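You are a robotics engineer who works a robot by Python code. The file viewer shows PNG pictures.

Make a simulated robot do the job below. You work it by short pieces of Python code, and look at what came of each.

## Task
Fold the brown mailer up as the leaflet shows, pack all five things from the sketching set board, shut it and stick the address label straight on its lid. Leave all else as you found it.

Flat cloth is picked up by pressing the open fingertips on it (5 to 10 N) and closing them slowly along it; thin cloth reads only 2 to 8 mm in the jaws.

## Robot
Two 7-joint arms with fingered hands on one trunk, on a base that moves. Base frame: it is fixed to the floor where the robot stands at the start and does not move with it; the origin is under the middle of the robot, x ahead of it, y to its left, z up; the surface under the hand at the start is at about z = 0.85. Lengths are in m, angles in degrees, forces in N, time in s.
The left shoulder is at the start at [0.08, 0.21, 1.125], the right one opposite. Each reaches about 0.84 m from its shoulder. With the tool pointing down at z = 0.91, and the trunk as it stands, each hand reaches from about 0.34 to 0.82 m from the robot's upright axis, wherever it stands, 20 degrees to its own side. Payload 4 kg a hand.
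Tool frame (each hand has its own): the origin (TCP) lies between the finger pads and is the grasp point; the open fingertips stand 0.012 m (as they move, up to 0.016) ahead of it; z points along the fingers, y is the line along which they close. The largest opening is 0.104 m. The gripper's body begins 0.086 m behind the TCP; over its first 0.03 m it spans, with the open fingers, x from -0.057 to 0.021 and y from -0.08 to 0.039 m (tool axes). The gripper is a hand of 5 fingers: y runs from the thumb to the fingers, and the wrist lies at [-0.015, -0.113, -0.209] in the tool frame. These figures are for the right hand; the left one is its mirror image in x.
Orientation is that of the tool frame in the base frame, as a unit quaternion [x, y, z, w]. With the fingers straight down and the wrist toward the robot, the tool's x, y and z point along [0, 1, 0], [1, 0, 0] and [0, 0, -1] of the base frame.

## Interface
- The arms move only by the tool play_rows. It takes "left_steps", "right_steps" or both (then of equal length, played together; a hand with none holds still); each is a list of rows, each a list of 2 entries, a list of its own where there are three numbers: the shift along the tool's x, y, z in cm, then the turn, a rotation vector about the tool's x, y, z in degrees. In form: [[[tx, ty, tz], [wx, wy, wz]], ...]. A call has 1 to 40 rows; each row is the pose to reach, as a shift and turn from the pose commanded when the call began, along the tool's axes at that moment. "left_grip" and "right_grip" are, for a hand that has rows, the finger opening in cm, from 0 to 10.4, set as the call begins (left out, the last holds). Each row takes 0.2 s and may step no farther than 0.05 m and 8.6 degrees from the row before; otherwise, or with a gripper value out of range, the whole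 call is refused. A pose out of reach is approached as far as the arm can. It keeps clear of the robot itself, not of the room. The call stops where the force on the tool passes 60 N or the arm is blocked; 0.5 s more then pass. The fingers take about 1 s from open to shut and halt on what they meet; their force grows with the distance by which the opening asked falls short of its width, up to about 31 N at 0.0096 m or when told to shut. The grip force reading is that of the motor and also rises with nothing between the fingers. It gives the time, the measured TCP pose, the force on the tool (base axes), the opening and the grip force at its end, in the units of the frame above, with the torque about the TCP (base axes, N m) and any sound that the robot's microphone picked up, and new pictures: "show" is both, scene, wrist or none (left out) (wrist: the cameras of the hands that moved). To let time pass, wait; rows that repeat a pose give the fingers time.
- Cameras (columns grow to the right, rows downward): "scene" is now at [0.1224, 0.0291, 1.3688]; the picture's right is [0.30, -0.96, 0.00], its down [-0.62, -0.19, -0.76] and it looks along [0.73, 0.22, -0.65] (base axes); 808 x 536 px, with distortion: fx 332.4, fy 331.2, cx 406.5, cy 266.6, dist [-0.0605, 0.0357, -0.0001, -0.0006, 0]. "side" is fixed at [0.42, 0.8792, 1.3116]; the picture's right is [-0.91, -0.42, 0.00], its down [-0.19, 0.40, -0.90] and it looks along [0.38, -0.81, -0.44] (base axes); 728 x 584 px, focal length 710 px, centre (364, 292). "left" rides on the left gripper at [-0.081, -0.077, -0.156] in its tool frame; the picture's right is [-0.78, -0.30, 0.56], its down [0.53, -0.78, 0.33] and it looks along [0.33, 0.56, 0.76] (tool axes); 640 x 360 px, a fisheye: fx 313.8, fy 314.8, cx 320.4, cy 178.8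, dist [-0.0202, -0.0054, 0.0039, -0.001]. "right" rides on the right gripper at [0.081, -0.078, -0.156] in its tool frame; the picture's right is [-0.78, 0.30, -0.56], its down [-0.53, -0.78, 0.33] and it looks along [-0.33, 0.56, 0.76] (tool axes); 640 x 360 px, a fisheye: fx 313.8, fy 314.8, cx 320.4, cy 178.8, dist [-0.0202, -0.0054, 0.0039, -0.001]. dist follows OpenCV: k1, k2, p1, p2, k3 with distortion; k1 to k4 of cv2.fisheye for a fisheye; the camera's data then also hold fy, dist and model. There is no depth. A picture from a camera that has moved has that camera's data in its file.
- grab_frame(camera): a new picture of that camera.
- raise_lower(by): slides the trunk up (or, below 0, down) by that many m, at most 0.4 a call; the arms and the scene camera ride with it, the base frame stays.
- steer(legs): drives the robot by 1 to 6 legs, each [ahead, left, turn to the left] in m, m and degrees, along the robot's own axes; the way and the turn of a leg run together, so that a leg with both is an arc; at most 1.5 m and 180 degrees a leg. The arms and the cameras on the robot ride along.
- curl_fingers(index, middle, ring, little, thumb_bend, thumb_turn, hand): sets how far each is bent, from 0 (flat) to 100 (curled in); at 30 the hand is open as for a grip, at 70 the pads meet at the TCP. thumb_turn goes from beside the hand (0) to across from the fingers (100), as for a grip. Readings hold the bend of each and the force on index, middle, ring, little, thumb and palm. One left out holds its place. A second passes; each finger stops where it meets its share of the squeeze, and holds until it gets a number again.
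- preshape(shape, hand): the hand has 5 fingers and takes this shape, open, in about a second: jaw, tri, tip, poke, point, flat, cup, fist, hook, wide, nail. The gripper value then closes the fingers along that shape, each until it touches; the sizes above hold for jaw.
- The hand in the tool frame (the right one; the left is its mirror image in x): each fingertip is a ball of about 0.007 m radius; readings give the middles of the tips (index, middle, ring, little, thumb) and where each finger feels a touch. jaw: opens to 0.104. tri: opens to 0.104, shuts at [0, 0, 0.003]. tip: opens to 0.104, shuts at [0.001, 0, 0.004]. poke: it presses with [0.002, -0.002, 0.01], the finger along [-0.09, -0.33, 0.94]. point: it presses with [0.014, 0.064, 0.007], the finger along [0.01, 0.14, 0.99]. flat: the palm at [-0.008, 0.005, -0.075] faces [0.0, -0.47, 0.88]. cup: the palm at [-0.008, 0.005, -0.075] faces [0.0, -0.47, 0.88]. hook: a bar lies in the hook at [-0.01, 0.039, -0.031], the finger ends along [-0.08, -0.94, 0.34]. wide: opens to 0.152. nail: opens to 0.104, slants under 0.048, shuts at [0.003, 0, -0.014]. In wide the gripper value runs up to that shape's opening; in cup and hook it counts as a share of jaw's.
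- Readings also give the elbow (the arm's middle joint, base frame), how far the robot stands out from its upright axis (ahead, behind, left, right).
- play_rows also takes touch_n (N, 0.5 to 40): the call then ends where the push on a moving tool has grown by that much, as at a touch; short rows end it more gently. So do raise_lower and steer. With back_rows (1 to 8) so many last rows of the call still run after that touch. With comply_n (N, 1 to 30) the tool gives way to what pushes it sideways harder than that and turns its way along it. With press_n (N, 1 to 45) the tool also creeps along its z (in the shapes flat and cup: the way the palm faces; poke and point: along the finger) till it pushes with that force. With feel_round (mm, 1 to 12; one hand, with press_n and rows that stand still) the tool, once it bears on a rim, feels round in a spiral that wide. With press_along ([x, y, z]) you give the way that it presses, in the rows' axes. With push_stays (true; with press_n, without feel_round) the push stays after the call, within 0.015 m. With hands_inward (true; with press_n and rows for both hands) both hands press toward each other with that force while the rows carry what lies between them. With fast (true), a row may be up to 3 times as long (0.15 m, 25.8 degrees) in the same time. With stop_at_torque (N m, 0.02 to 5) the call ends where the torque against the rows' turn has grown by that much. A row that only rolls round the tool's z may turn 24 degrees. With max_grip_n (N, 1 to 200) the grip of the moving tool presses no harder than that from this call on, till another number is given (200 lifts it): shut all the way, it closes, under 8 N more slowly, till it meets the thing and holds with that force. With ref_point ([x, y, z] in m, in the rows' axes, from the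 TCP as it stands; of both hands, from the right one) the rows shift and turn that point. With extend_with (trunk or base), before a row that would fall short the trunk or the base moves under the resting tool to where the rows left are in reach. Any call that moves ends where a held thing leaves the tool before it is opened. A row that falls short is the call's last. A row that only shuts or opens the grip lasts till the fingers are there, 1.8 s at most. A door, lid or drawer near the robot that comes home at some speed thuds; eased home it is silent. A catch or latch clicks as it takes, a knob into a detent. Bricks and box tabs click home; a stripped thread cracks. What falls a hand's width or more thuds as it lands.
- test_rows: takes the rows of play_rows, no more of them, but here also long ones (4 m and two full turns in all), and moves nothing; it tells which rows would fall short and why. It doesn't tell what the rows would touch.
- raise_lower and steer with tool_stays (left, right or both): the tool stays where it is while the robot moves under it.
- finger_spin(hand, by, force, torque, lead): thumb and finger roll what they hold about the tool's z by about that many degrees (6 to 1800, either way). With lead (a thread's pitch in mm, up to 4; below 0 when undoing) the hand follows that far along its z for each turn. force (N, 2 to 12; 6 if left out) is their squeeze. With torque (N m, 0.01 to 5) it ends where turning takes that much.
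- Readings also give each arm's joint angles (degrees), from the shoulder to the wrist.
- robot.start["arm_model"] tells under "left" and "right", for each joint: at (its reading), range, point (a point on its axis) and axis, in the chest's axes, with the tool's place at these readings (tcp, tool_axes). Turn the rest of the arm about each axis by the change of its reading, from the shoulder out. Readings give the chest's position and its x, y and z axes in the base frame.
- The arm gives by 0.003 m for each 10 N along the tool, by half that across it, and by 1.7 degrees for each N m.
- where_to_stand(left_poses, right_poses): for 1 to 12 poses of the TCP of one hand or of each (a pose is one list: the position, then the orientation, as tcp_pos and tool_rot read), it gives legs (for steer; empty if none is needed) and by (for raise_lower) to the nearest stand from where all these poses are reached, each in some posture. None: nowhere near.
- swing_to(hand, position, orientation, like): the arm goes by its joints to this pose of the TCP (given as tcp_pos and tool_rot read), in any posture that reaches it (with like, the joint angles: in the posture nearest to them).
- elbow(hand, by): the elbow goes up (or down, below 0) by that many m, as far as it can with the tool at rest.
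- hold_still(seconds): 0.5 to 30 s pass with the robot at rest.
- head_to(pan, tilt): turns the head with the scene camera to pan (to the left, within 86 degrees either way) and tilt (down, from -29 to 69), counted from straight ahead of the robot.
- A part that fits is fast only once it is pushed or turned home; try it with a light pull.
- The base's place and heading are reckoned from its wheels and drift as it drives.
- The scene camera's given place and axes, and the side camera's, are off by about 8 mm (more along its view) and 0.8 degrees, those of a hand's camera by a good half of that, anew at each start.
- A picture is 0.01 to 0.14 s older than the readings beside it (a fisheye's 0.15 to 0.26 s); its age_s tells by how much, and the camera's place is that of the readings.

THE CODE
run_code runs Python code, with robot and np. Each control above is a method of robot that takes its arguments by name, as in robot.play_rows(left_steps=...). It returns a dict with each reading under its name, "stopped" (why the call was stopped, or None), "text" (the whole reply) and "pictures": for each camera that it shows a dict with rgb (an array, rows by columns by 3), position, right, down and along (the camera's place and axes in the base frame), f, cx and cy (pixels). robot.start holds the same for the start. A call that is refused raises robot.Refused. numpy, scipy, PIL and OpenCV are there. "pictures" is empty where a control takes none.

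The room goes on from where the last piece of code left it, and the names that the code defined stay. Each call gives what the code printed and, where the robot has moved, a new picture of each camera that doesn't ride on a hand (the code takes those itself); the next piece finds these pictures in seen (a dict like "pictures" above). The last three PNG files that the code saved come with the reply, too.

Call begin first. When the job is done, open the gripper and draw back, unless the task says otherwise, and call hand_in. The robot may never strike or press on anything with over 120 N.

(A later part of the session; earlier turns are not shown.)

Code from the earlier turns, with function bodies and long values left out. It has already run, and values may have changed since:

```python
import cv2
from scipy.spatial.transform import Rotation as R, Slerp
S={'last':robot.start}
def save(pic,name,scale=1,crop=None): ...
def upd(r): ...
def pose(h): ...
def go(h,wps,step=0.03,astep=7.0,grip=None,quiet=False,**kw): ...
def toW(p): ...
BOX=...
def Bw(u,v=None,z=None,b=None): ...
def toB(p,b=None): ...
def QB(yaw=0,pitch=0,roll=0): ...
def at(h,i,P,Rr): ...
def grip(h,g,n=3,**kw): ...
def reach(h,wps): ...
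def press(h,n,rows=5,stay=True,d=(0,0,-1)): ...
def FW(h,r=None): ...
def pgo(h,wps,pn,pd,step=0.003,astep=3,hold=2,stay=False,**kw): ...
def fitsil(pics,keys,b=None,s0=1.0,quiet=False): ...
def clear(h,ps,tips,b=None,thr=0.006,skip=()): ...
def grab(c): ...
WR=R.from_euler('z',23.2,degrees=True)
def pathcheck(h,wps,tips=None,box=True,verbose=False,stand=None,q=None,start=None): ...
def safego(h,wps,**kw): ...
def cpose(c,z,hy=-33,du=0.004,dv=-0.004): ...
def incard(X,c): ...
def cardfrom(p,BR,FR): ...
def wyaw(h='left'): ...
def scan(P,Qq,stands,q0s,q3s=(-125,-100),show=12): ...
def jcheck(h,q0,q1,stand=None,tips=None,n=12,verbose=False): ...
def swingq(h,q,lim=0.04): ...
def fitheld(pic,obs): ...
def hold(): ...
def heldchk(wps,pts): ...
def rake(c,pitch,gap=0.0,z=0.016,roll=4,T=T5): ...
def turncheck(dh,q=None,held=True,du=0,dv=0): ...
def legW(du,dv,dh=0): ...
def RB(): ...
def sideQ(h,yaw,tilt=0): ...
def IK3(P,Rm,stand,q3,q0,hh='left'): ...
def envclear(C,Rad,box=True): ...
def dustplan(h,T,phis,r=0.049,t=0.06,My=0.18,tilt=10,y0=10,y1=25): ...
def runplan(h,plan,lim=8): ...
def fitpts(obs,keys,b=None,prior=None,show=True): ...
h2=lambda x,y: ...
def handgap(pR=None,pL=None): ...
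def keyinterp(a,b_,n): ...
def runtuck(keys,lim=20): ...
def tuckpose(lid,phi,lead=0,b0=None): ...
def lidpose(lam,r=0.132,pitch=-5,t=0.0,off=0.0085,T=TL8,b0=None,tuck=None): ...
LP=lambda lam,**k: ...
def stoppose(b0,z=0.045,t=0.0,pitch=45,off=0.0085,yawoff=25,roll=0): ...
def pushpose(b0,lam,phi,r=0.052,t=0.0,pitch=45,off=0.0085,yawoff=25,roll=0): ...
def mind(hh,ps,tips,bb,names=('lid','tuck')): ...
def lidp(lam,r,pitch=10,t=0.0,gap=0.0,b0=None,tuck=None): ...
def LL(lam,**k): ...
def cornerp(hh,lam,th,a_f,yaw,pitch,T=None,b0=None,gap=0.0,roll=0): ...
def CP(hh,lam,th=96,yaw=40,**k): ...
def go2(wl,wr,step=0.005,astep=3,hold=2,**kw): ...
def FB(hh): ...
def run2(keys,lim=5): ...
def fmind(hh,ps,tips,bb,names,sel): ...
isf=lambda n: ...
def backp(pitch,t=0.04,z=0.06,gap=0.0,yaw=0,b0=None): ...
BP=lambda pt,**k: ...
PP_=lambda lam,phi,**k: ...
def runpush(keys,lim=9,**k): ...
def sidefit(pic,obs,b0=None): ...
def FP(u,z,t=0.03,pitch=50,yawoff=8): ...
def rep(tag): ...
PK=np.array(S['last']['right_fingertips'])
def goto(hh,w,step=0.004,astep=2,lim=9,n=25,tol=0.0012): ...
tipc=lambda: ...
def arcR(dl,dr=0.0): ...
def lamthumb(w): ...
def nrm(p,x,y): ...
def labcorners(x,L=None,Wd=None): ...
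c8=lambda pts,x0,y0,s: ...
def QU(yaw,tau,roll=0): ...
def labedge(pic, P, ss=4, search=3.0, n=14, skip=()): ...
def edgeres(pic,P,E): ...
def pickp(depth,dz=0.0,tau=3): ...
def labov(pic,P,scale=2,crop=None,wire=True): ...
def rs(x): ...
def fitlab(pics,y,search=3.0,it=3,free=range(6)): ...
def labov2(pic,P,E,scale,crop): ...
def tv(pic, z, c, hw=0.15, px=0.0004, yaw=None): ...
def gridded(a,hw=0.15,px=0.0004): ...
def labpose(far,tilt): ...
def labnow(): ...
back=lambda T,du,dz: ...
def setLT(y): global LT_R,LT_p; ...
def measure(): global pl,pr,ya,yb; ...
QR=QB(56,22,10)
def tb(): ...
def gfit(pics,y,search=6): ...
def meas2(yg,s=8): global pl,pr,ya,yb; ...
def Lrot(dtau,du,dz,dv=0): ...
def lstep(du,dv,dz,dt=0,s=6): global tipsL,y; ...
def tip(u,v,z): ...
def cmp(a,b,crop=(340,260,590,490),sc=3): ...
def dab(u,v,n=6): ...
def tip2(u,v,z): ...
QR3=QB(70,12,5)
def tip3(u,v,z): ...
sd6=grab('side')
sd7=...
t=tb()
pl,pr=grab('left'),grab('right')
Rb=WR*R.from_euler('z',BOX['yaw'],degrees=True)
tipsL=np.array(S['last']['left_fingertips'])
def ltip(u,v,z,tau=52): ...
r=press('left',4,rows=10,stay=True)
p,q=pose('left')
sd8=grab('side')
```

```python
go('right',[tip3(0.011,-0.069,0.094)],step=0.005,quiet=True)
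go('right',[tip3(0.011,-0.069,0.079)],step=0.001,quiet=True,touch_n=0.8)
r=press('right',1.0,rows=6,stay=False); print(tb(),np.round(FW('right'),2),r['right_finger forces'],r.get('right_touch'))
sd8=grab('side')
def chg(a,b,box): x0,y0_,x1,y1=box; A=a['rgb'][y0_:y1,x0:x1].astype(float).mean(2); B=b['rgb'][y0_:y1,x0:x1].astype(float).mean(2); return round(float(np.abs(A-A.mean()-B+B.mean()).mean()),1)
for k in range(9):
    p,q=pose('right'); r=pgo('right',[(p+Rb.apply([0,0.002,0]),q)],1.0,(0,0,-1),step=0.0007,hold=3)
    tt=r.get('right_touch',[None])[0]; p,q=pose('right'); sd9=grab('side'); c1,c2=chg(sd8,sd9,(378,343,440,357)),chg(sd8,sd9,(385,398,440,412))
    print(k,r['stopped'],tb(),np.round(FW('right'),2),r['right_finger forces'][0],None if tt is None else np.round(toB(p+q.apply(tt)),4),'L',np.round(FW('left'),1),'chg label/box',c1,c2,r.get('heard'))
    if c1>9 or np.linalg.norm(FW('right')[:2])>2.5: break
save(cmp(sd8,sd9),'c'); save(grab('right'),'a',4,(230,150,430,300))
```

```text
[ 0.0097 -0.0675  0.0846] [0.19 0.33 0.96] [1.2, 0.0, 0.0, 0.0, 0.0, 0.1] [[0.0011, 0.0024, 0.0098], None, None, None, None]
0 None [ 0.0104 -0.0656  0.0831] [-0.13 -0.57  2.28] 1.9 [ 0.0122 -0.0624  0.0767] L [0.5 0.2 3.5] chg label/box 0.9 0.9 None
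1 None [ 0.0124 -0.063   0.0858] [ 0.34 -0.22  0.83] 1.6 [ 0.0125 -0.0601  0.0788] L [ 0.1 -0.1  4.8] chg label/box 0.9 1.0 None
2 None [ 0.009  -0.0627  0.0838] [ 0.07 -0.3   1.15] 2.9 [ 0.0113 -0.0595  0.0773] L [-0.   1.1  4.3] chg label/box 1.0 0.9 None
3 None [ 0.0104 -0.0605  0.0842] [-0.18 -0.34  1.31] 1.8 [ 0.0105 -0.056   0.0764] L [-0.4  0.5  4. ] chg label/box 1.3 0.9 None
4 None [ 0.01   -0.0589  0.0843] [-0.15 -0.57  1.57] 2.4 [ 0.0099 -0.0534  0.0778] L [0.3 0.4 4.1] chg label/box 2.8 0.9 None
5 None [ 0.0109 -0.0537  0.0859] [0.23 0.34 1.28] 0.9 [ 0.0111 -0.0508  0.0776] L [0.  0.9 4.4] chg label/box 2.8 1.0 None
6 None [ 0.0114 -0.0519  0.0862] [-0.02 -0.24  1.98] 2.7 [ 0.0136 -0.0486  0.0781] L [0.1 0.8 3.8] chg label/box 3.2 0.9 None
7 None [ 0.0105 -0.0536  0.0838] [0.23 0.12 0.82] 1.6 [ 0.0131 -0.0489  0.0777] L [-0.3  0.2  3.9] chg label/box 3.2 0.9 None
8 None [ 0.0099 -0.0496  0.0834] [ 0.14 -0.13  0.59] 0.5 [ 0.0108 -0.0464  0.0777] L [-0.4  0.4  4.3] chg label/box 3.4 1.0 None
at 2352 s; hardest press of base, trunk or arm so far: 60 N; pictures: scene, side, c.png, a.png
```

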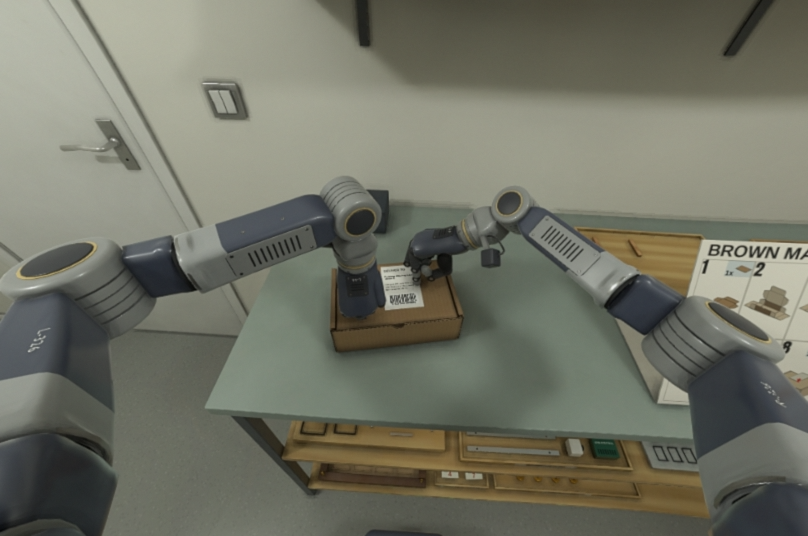

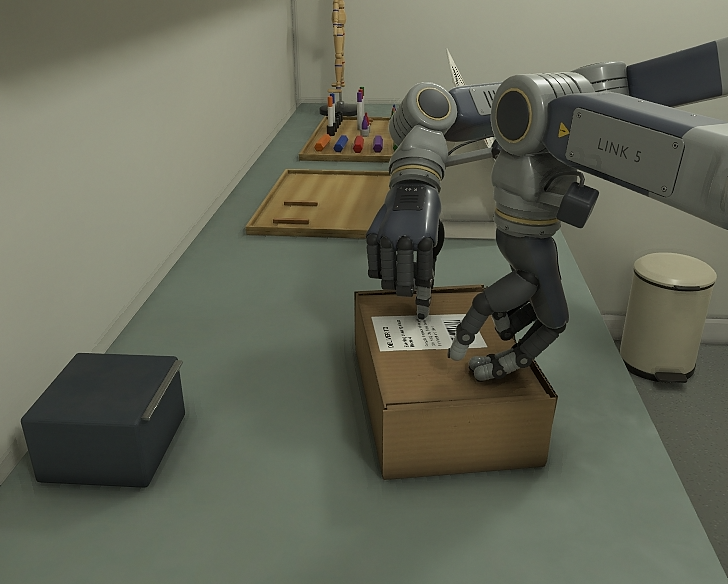

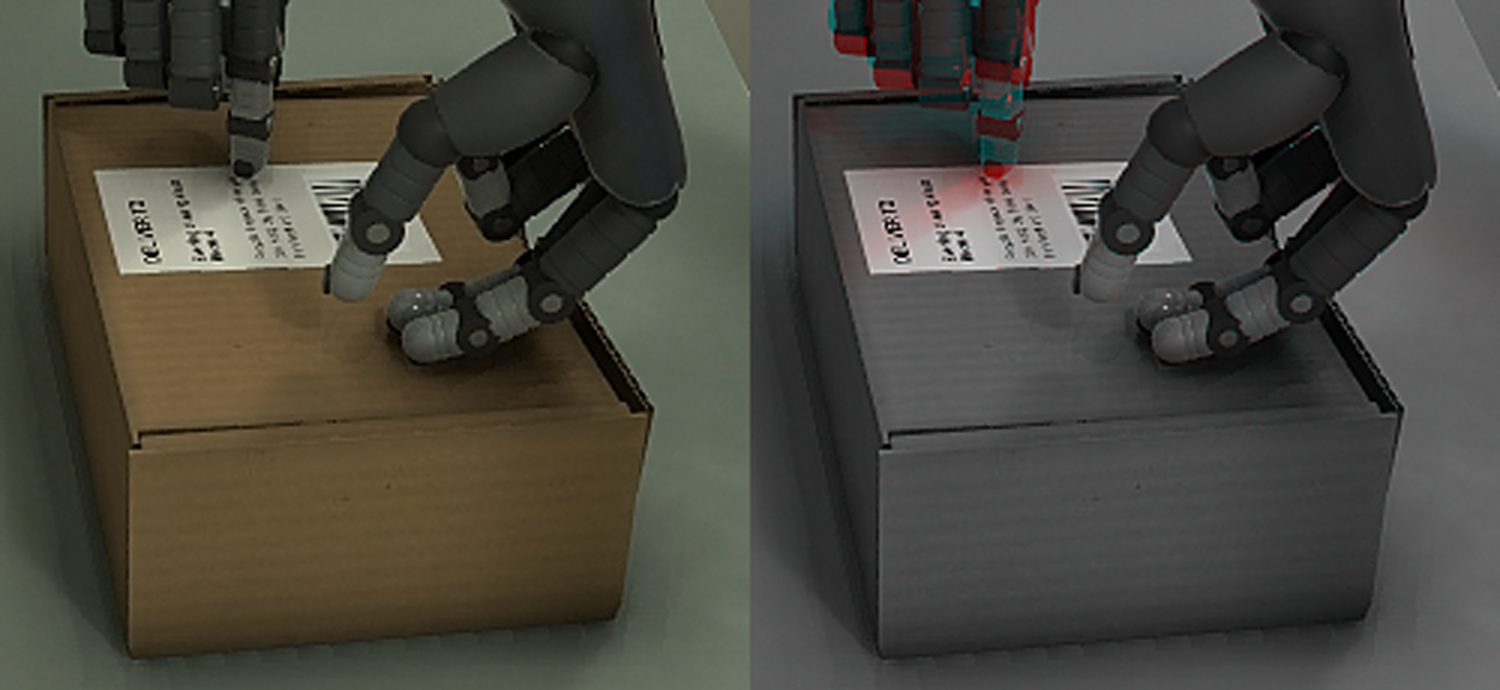

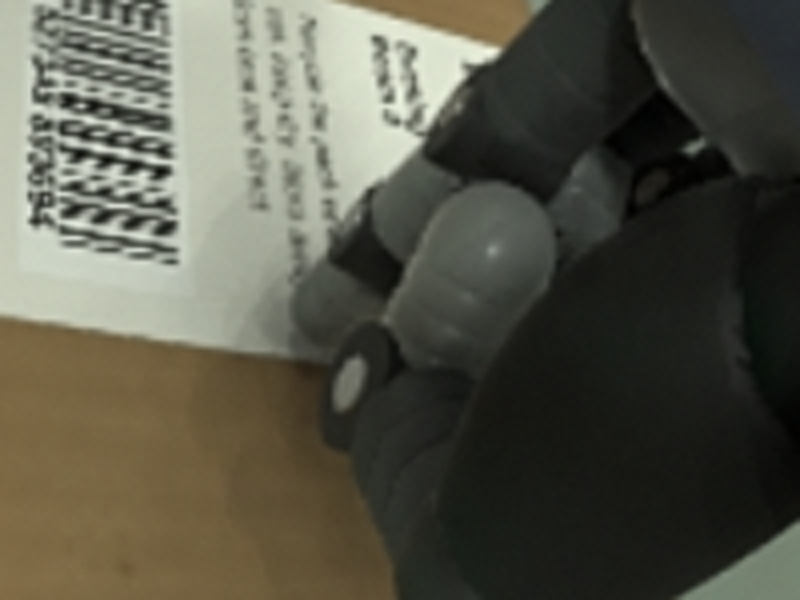

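```python
vs=[-0.046,-0.032,-0.018,-0.004,0.009]; path=[]
for k,v in enumerate(vs):
    us=(0.058,-0.036) if k%2==0 else (-0.036,0.058); path+=[(us[0],v),(us[1],v)]
print([handgap(pR=tip3(u,v,0.084)) for u,v in path[-4:]],clear('right',tip3(-0.036,-0.046,0.083),S['last']['right_fingertips'],thr=0.02))
m,_,e=pathcheck('right',[tip3(u,v,0.084) for u,v in path],box=False); ok=reach('right',[tip3(u,v,0.086) for u,v in path]); print(ok)
if ok and min(handgap(pR=tip3(u,v,0.084))[0] for u,v in path)>0.02:
    press('right',7,rows=8,stay=False)
    for u,v in path:
        z=toB(pose('right')[0]+pose('right')[1].apply([0.002,-0.0005,0.003]))[2]
        r=pgo('right',[tip3(u,v,z)],7,(0,0,-1),step=0.005,hold=1)
        print((u,v),r['stopped'],tb(),np.round(FW('right'),1),np.round(FW('left'),1),r.get('heard'))
        if r['stopped'] or np.linalg.norm(FW('right'))>14: break
    t=tb(); go('right',[tip3(t[0],t[1],0.11)],step=0.005,quiet=True)
    save(cmp(sd8,grab('side')),'c')
```

```text
[(0.024, 'little2', 'index1'), (0.081, 'thumb3', 'index2'), (0.071, 'thumb3', 'index2'), (0.013, 'little2', 'index1')] ['lid/index3:-0']
path {} err 0.0 q [22, 71, -82, 69, 105, -54, -44] el [-0.18 -0.25  0.26]
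True
at 2352 s; hardest press of base, trunk or arm so far: 60 N; pictures: scene, side
```

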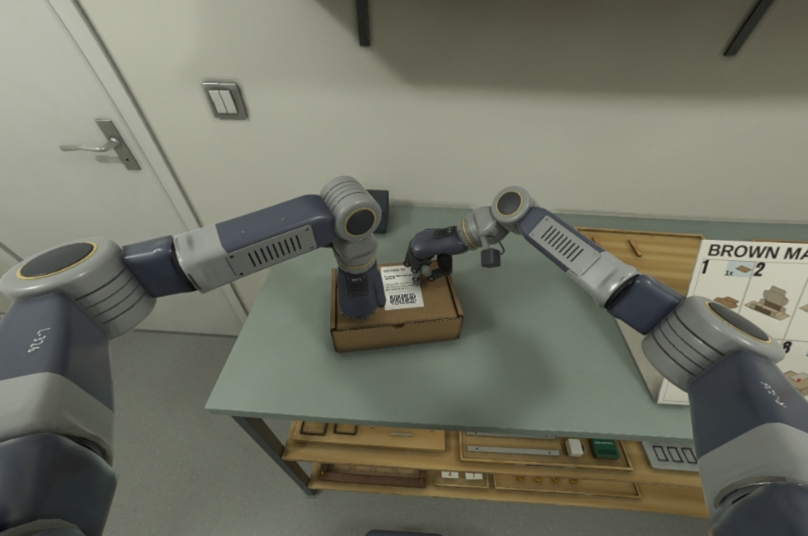

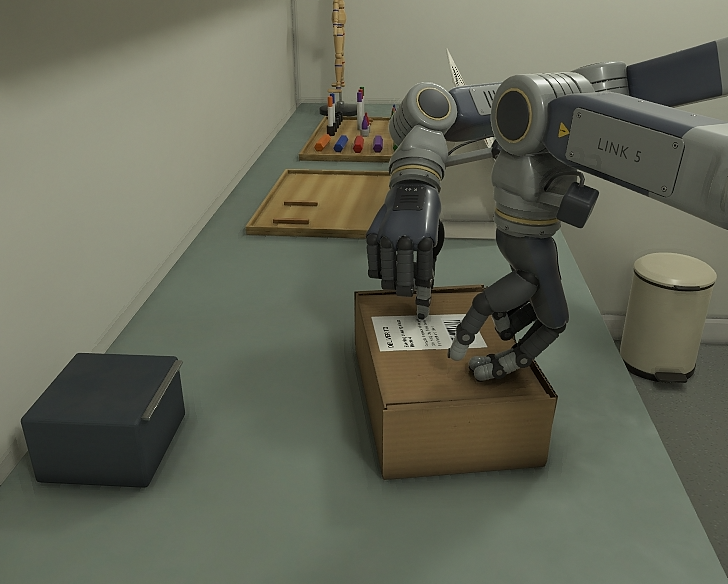

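```python
go('left',[ltip(-0.02,0.075,0.097,50),ltip(-0.025,0.097,0.097,50)],step=0.004,quiet=True)
r=go('left',[ltip(-0.025,0.097,0.079,50)],step=0.001,quiet=True,touch_n=1.0)
r=press('left',4,rows=10,stay=True); p,q=pose('left')
print(np.round(FW('left'),2),r['left_finger forces'],[None if t is None else np.round(toB(p+q.apply(t)),4).tolist() for t in r.get('left_touch',[])])
g=min(handgap(pR=tip3(u,v,0.084))[0] for u,v in path); print('gap',g)
if g>0.025:
    press('right',7,rows=8,stay=False)
    for u,v in path:
        z=toB(pose('right')[0]+pose('right')[1].apply([0.002,-0.0005,0.003]))[2]
        r=pgo('right',[tip3(u,v,z)],7,(0,0,-1),step=0.005,hold=1)
        print((u,v),r['stopped'],tb(),np.round(FW('right'),1),np.round(FW('left'),1),r.get('heard'))
        if r['stopped'] or np.linalg.norm(FW('right'))>14: break
    t=tb(); go('right',[tip3(t[0],t[1],0.11)],step=0.005,quiet=True)
    save(cmp(sd8,grab('side')),'c')
```

```text
[0.23 0.15 3.5 ] [0.0, 4.5, 0.0, 0.0, 0.1, 0.0] [None, [-0.0409, 0.0862, 0.0769], None, None, None]
gap 0.031
(0.058, -0.046) None [ 0.059  -0.0451  0.0855] [-2.7 -1.9  7.3] [ 0.8 -0.4  3.5] None
(-0.036, -0.046) None [-0.0333 -0.0432  0.082 ] [1.3 0.7 5.4] [0.3 0.1 4.7] None
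(-0.036, -0.032) None [-0.0372 -0.0325  0.0832] [-1.1 -2.6  7.9] [1.1 1.3 3.8] None
(0.058, -0.032) None [ 0.0589 -0.0268  0.085 ] [-3.6  0.1  6.6] [-0.1 -1.8  4.7] None
(0.058, -0.018) None [ 0.0606 -0.0159  0.0859] [-0.4 -2.8  7.8] [ 0.5 -2.1  4.6] None
(-0.036, -0.018) None [-0.0327 -0.0125  0.0816] [1.1 0.2 6.3] [-1.3  2.2  5.8] None
(-0.036, -0.004) None [-0.037  -0.0043  0.0832] [-0.  -2.6  7. ] [-1.2  2.3  4.1] None
(0.058, -0.004) None [0.0574 0.0012 0.0851] [-2.8  0.6  6.7] [-0.6  0.8  4. ] None
(0.058, 0.009) None [0.06   0.0081 0.0848] [-0.7 -1.2  7.5] [-1.5  0.4  3.2] None
(-0.036, 0.009) None [-0.0332  0.0155  0.0831] [ 2.5 -0.2  6.4] [-1.   0.7  4.5] None
at 2394 s; hardest press of base, trunk or arm so far: 60 N; pictures: scene, side, c.png
```

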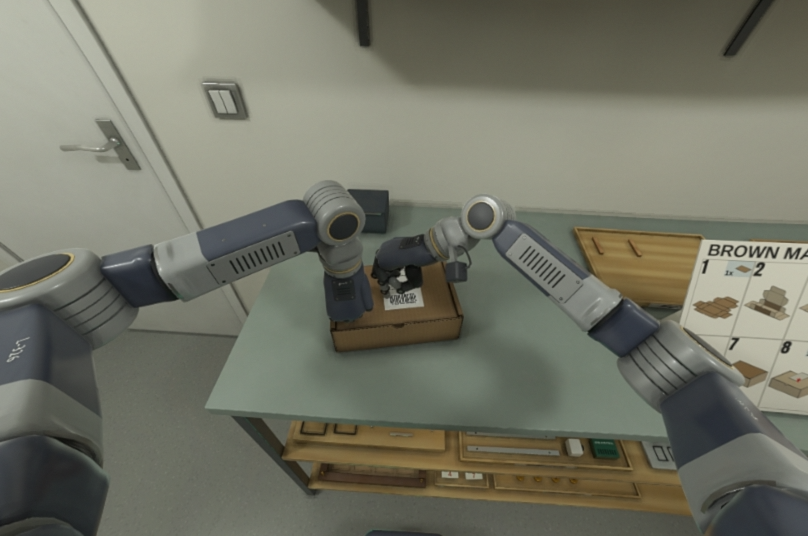

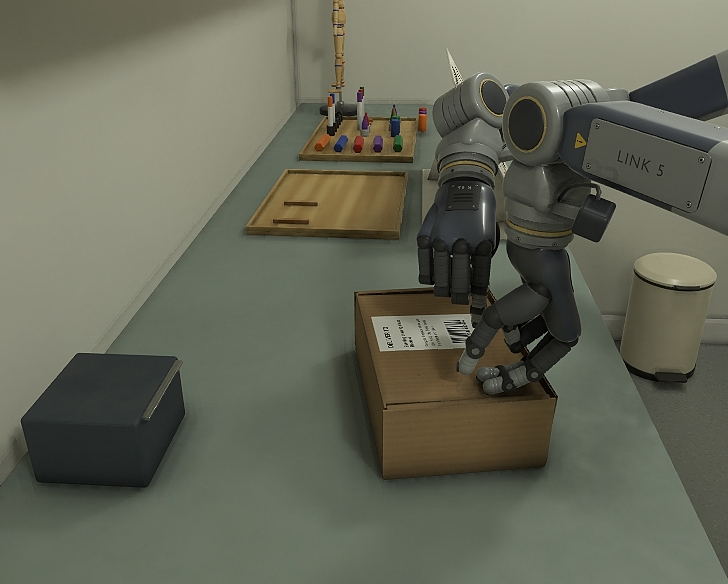

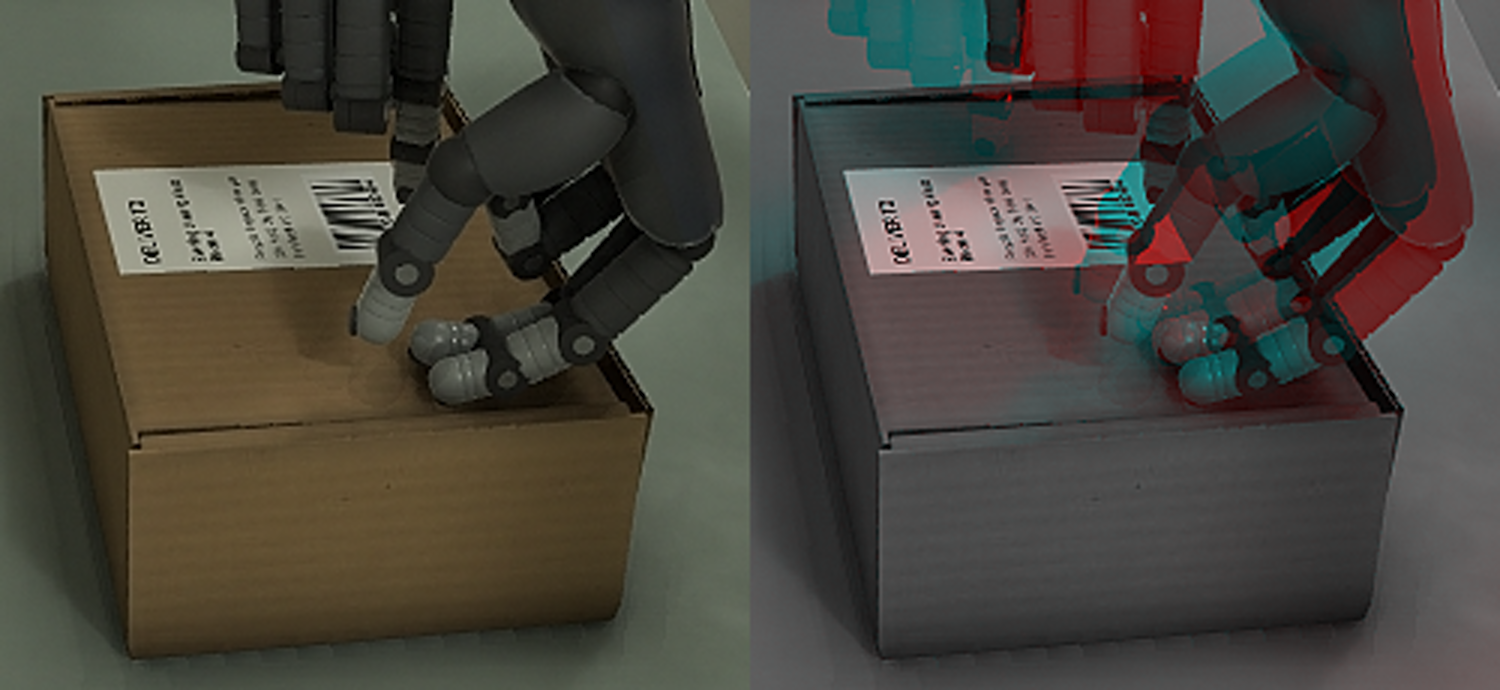

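```python
safego('right',[tip3(0.0,-0.04,0.15),at('right',PK[0],Bw(0.06,-0.12,0.19),QR)],box=False,step=0.012)
go('left',[ltip(-0.025,0.097,0.105,50)],step=0.004,quiet=True)
safego('left',[ltip(-0.06,0.10,0.16,45),ltip(-0.085,0.03,0.19,40)],box=False,step=0.012)
upd(robot.hold_still(seconds=2.0)); print(handgap())
pl,pr=grab('left'),grab('right')
yg=np.r_[toW(Bw(0.011,-0.0175,0.080)),7.1,-1.3,0]
for p in (pl,pr):
    b=dict(BOX); fitsil([p],['u','v','yaw'],b); yy=gfit([p],yg,5); print(' label-box yaw',round(yy[3]-b['yaw'],2),np.round([toB(c,b) for c in labcorners(yy)],4).tolist())
save(np.hstack([gridded(tv(pl,0.079,(0,0))),gridded(tv(pr,0.079,(0,0)))]),'a'); save(pr,'b',2); save(pl,'c',2)
```

```text
path {} err 0.0 q [23, 74, -54, 48, 103, -70, -48] el [-0.18 -0.25  0.26]
 at [0.1446 0.0031 0.1926] [24, 73, -54, 50, 103, -70, -48]  
path {} err 0.0 q [20, 93, -78, 98, 81, -101, -93] el [-0.12  0.41  0.37]
 at [-0.0176  0.141   0.2018] [20, 93, -78, 99, 81, -101, -92]  
(0.176, 'palm', 'cam')
sil {'u': 0.0665, 'v': 0.1205, 'yaw': 7.7}
lab [ 0.0792  0.1054  0.0821  7.2635 -1.5326 -0.1635] n [[5, 7, 14, 14]] med 0.06
 label-box yaw -0.45 [[-0.0459, 0.0215, 0.0789], [-0.0465, -0.0539, 0.0791], [0.067, -0.0548, 0.0822], [0.0676, 0.0207, 0.082]]
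sil {'u': 0.067, 'v': 0.1185, 'yaw': 7.9}
lab [ 0.0815  0.1023  0.0807  7.3753 -1.5427  0.4165] n [[14, 14, 14, 14]] med 0.13
 label-box yaw -0.52 [[-0.0443, 0.0202, 0.078], [-0.045, -0.0553, 0.0774], [0.0685, -0.0563, 0.0805], [0.0692, 0.0192, 0.081]]
at 2404 s; hardest press of base, trunk or arm so far: 60 N; pictures: scene, side, a.png, b.png, c.png
```

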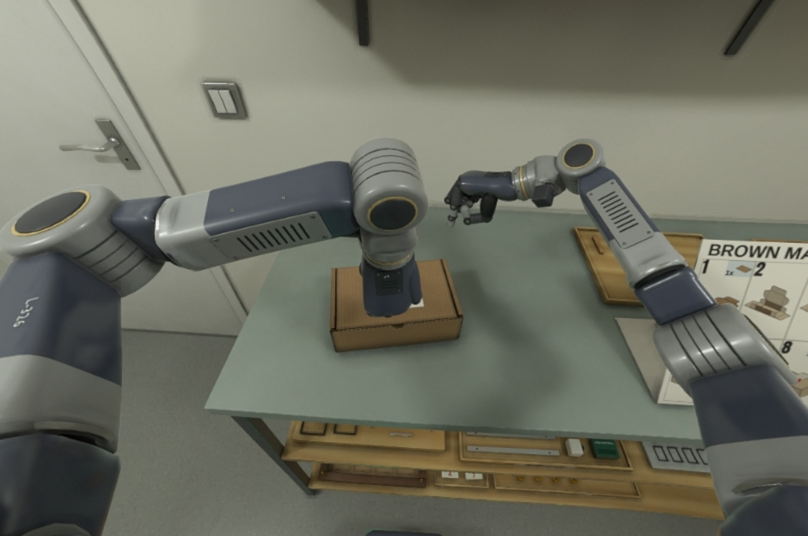

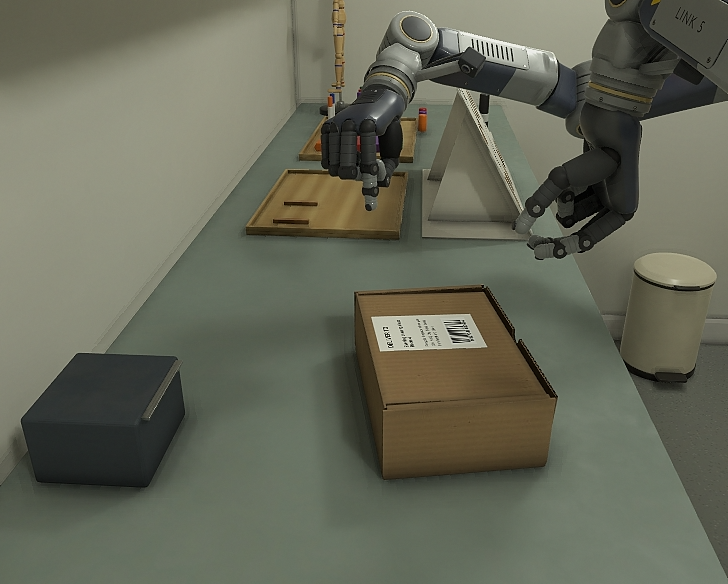

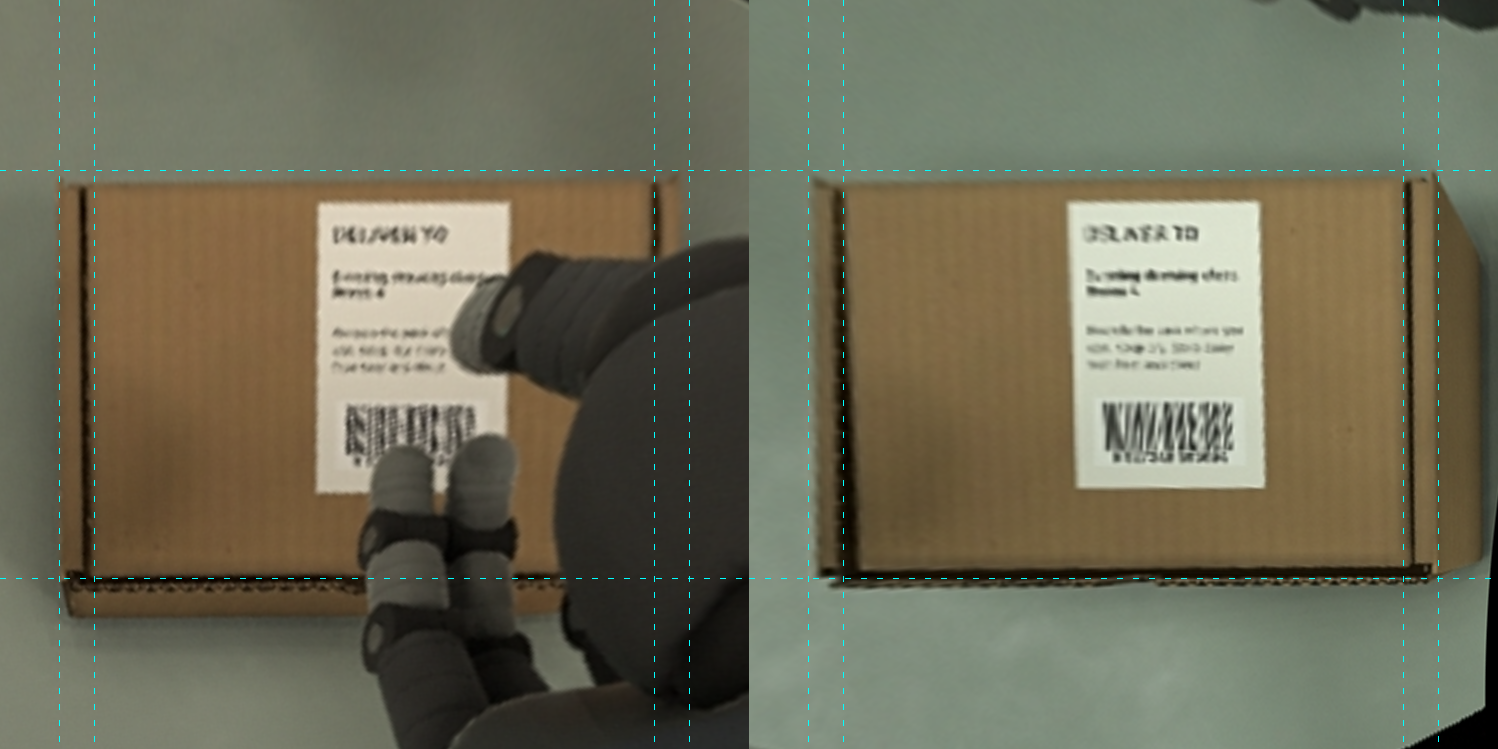

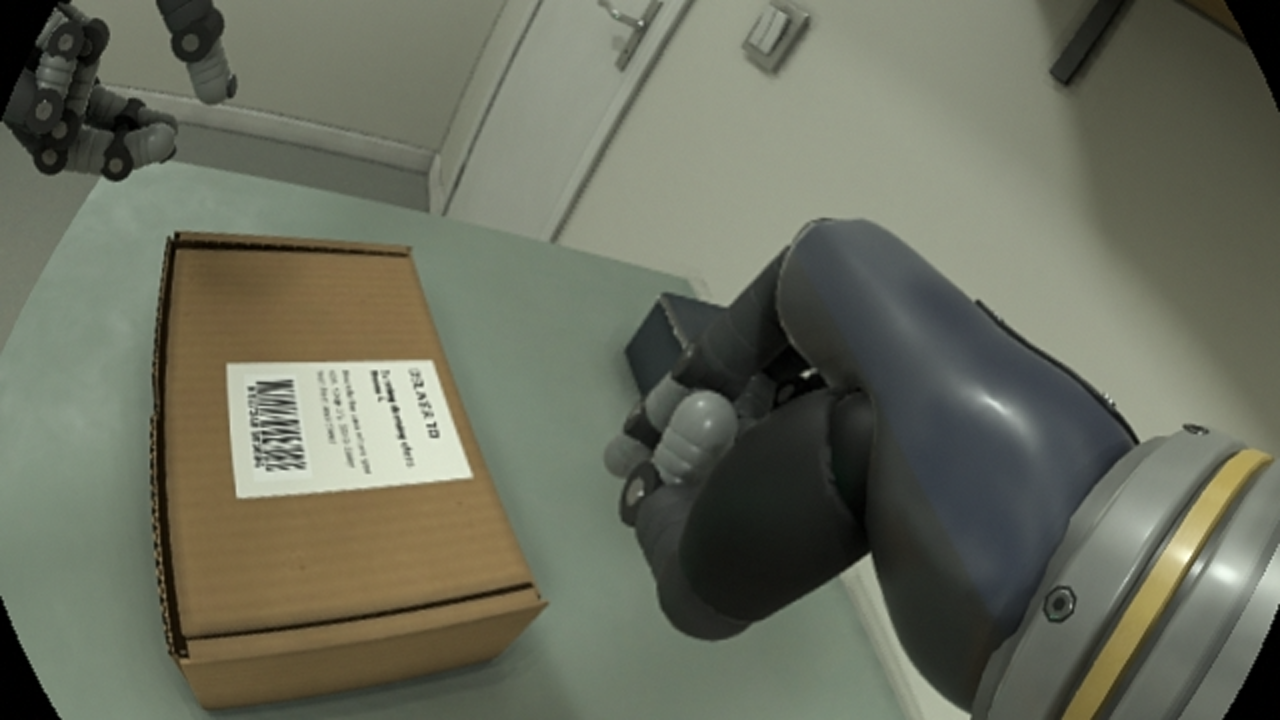

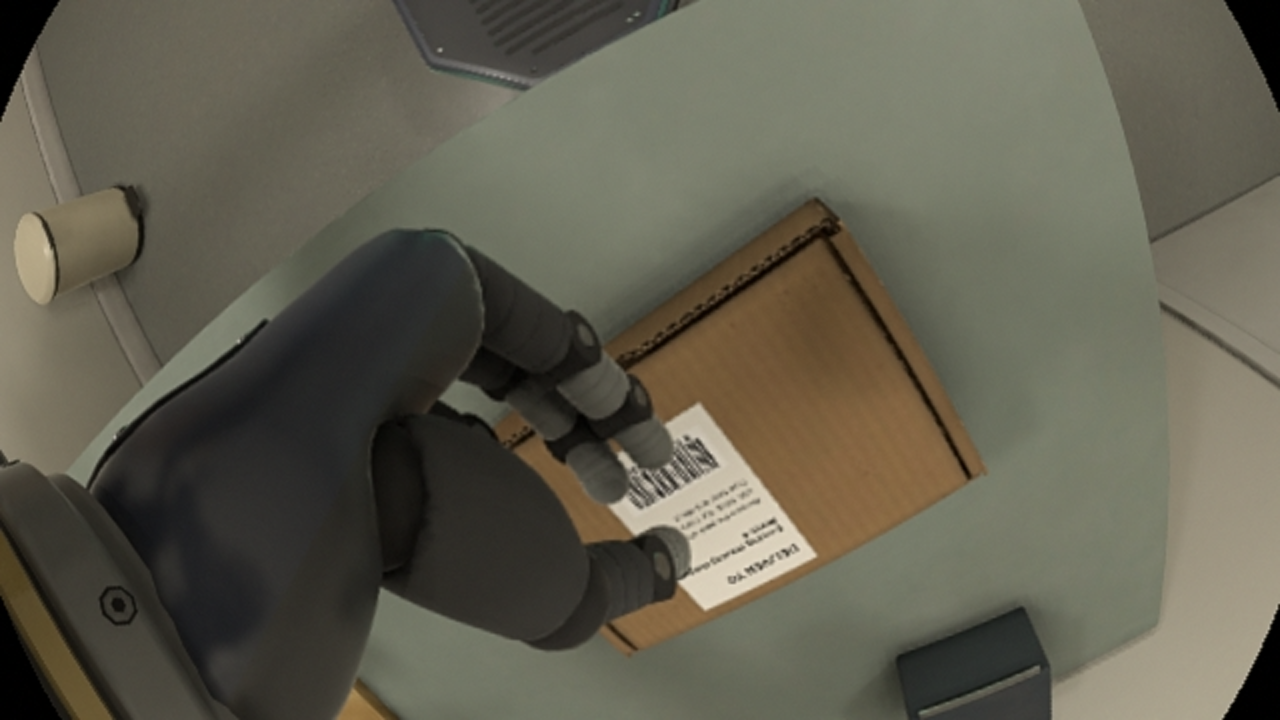

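```python
r=upd(robot.raise_lower(by=0.05)); print(r['stopped'])
r=upd(robot.steer(legs=[[-0.12,0,0]])); print(r['stopped'],r['robot x, y, heading'])
r=upd(robot.raise_lower(by=0.08)); print(r['stopped'])
for h in ('left','right'):
    upd(robot.preshape(shape='jaw',hand=h)); r=grip(h,9.0,4,max_grip_n=200); print(h,r['stopped'],r[h+'_grip_width'],np.round(toW(pose(h)[0]),3),r[h+'_finger forces'])
r=upd(robot.hold_still(seconds=5)); print(r.get('heard'),r['text'].split('\n')[-2:])
ps=grab('scene'); sdF=grab('side')
save(np.hstack([cv2.resize(robot.start['pictures']['side']['rgb'],None,fx=1.15,fy=1.15),cv2.resize(sdF['rgb'],None,fx=1.15,fy=1.15)]),'a')
save(ps,'b',2)
```

```text
None
None [-0.0003, -0.0405, 19.8]
None
left None 0.0919 [-0.136  0.146  0.331] [0.0, 0.0, 0.1, 0.0, 0.0, 0.0]
right None 0.089 [0.028 0.01  0.323] [0.1, 0.1, 0.0, 0.0, 0.0, 0.0]
None ['hardest press of base, trunk or arm so far: 60 N', 'stops so far: 1']
at 2418 s; hardest press of base, trunk or arm so far: 60 N; pictures: scene, side, a.png, b.png
```

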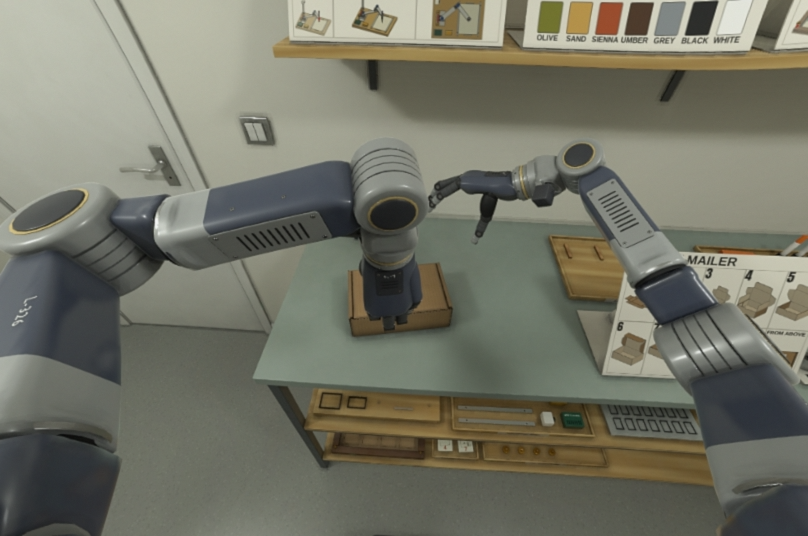

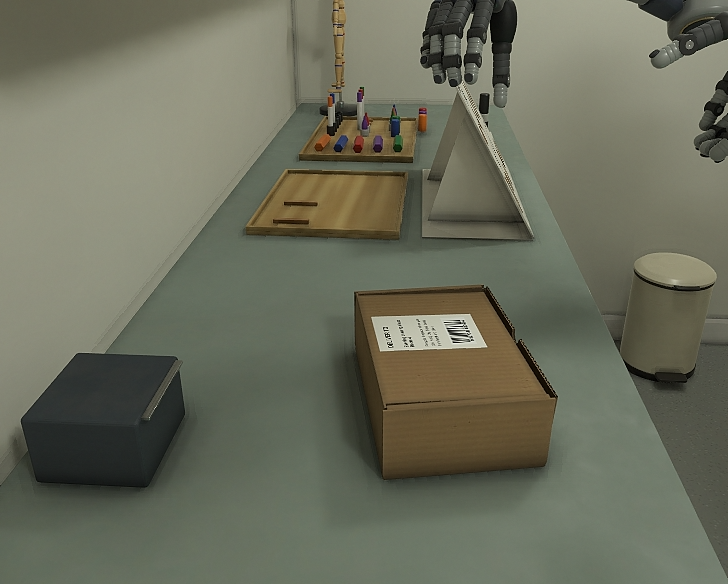

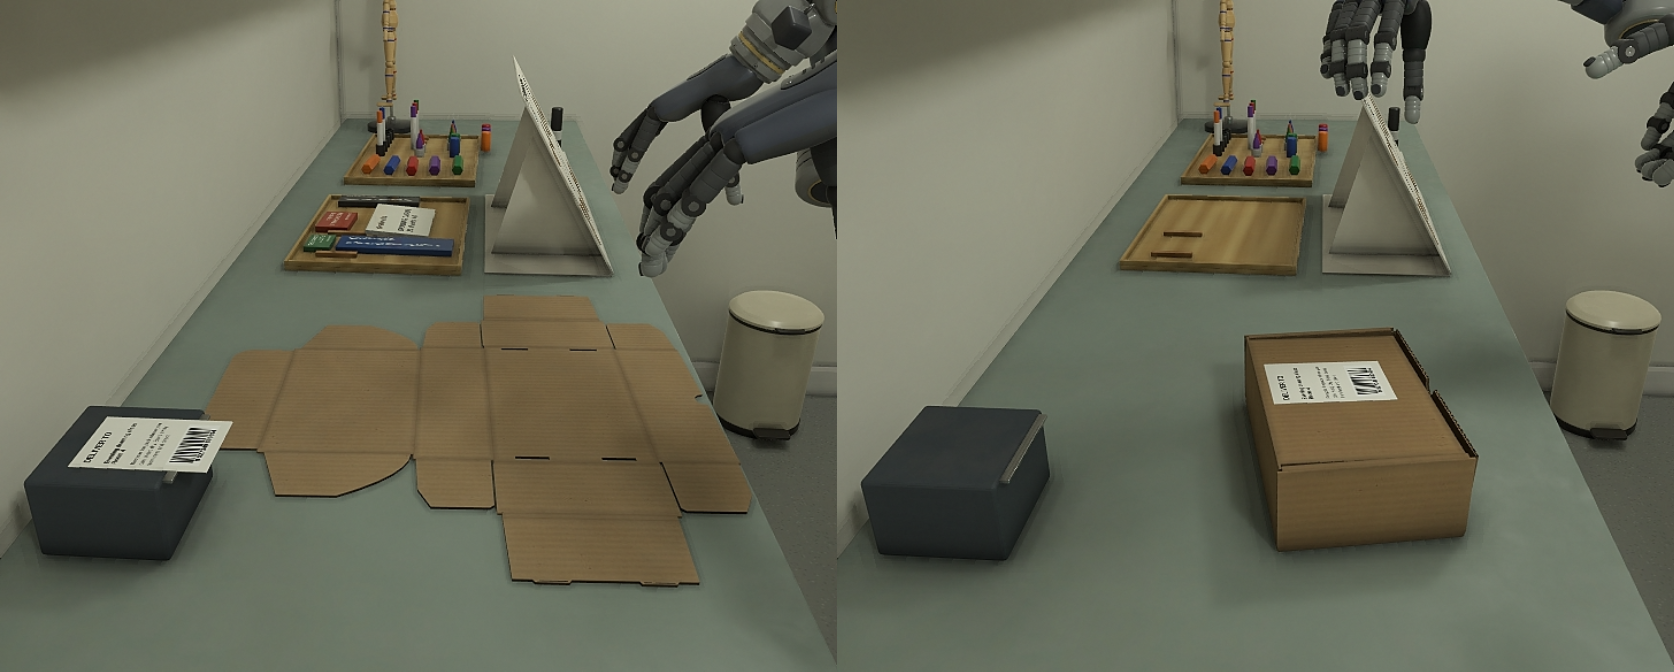

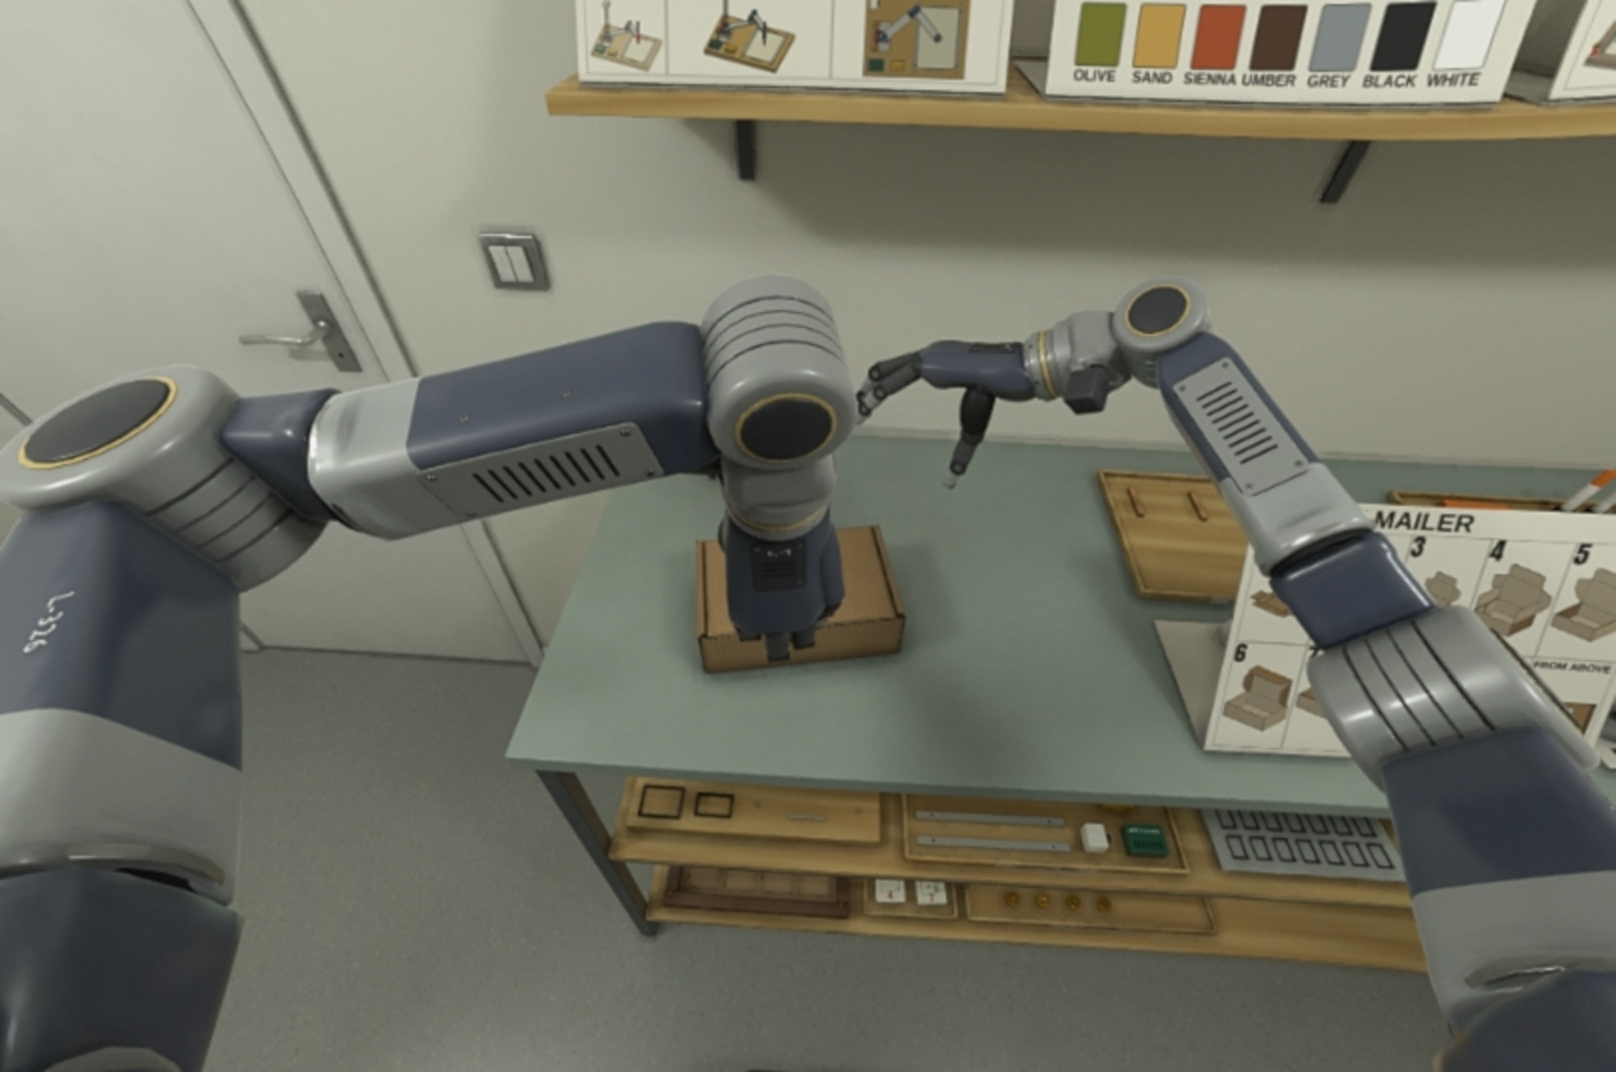

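Request:
hand_in()

```text
Handed in.
```

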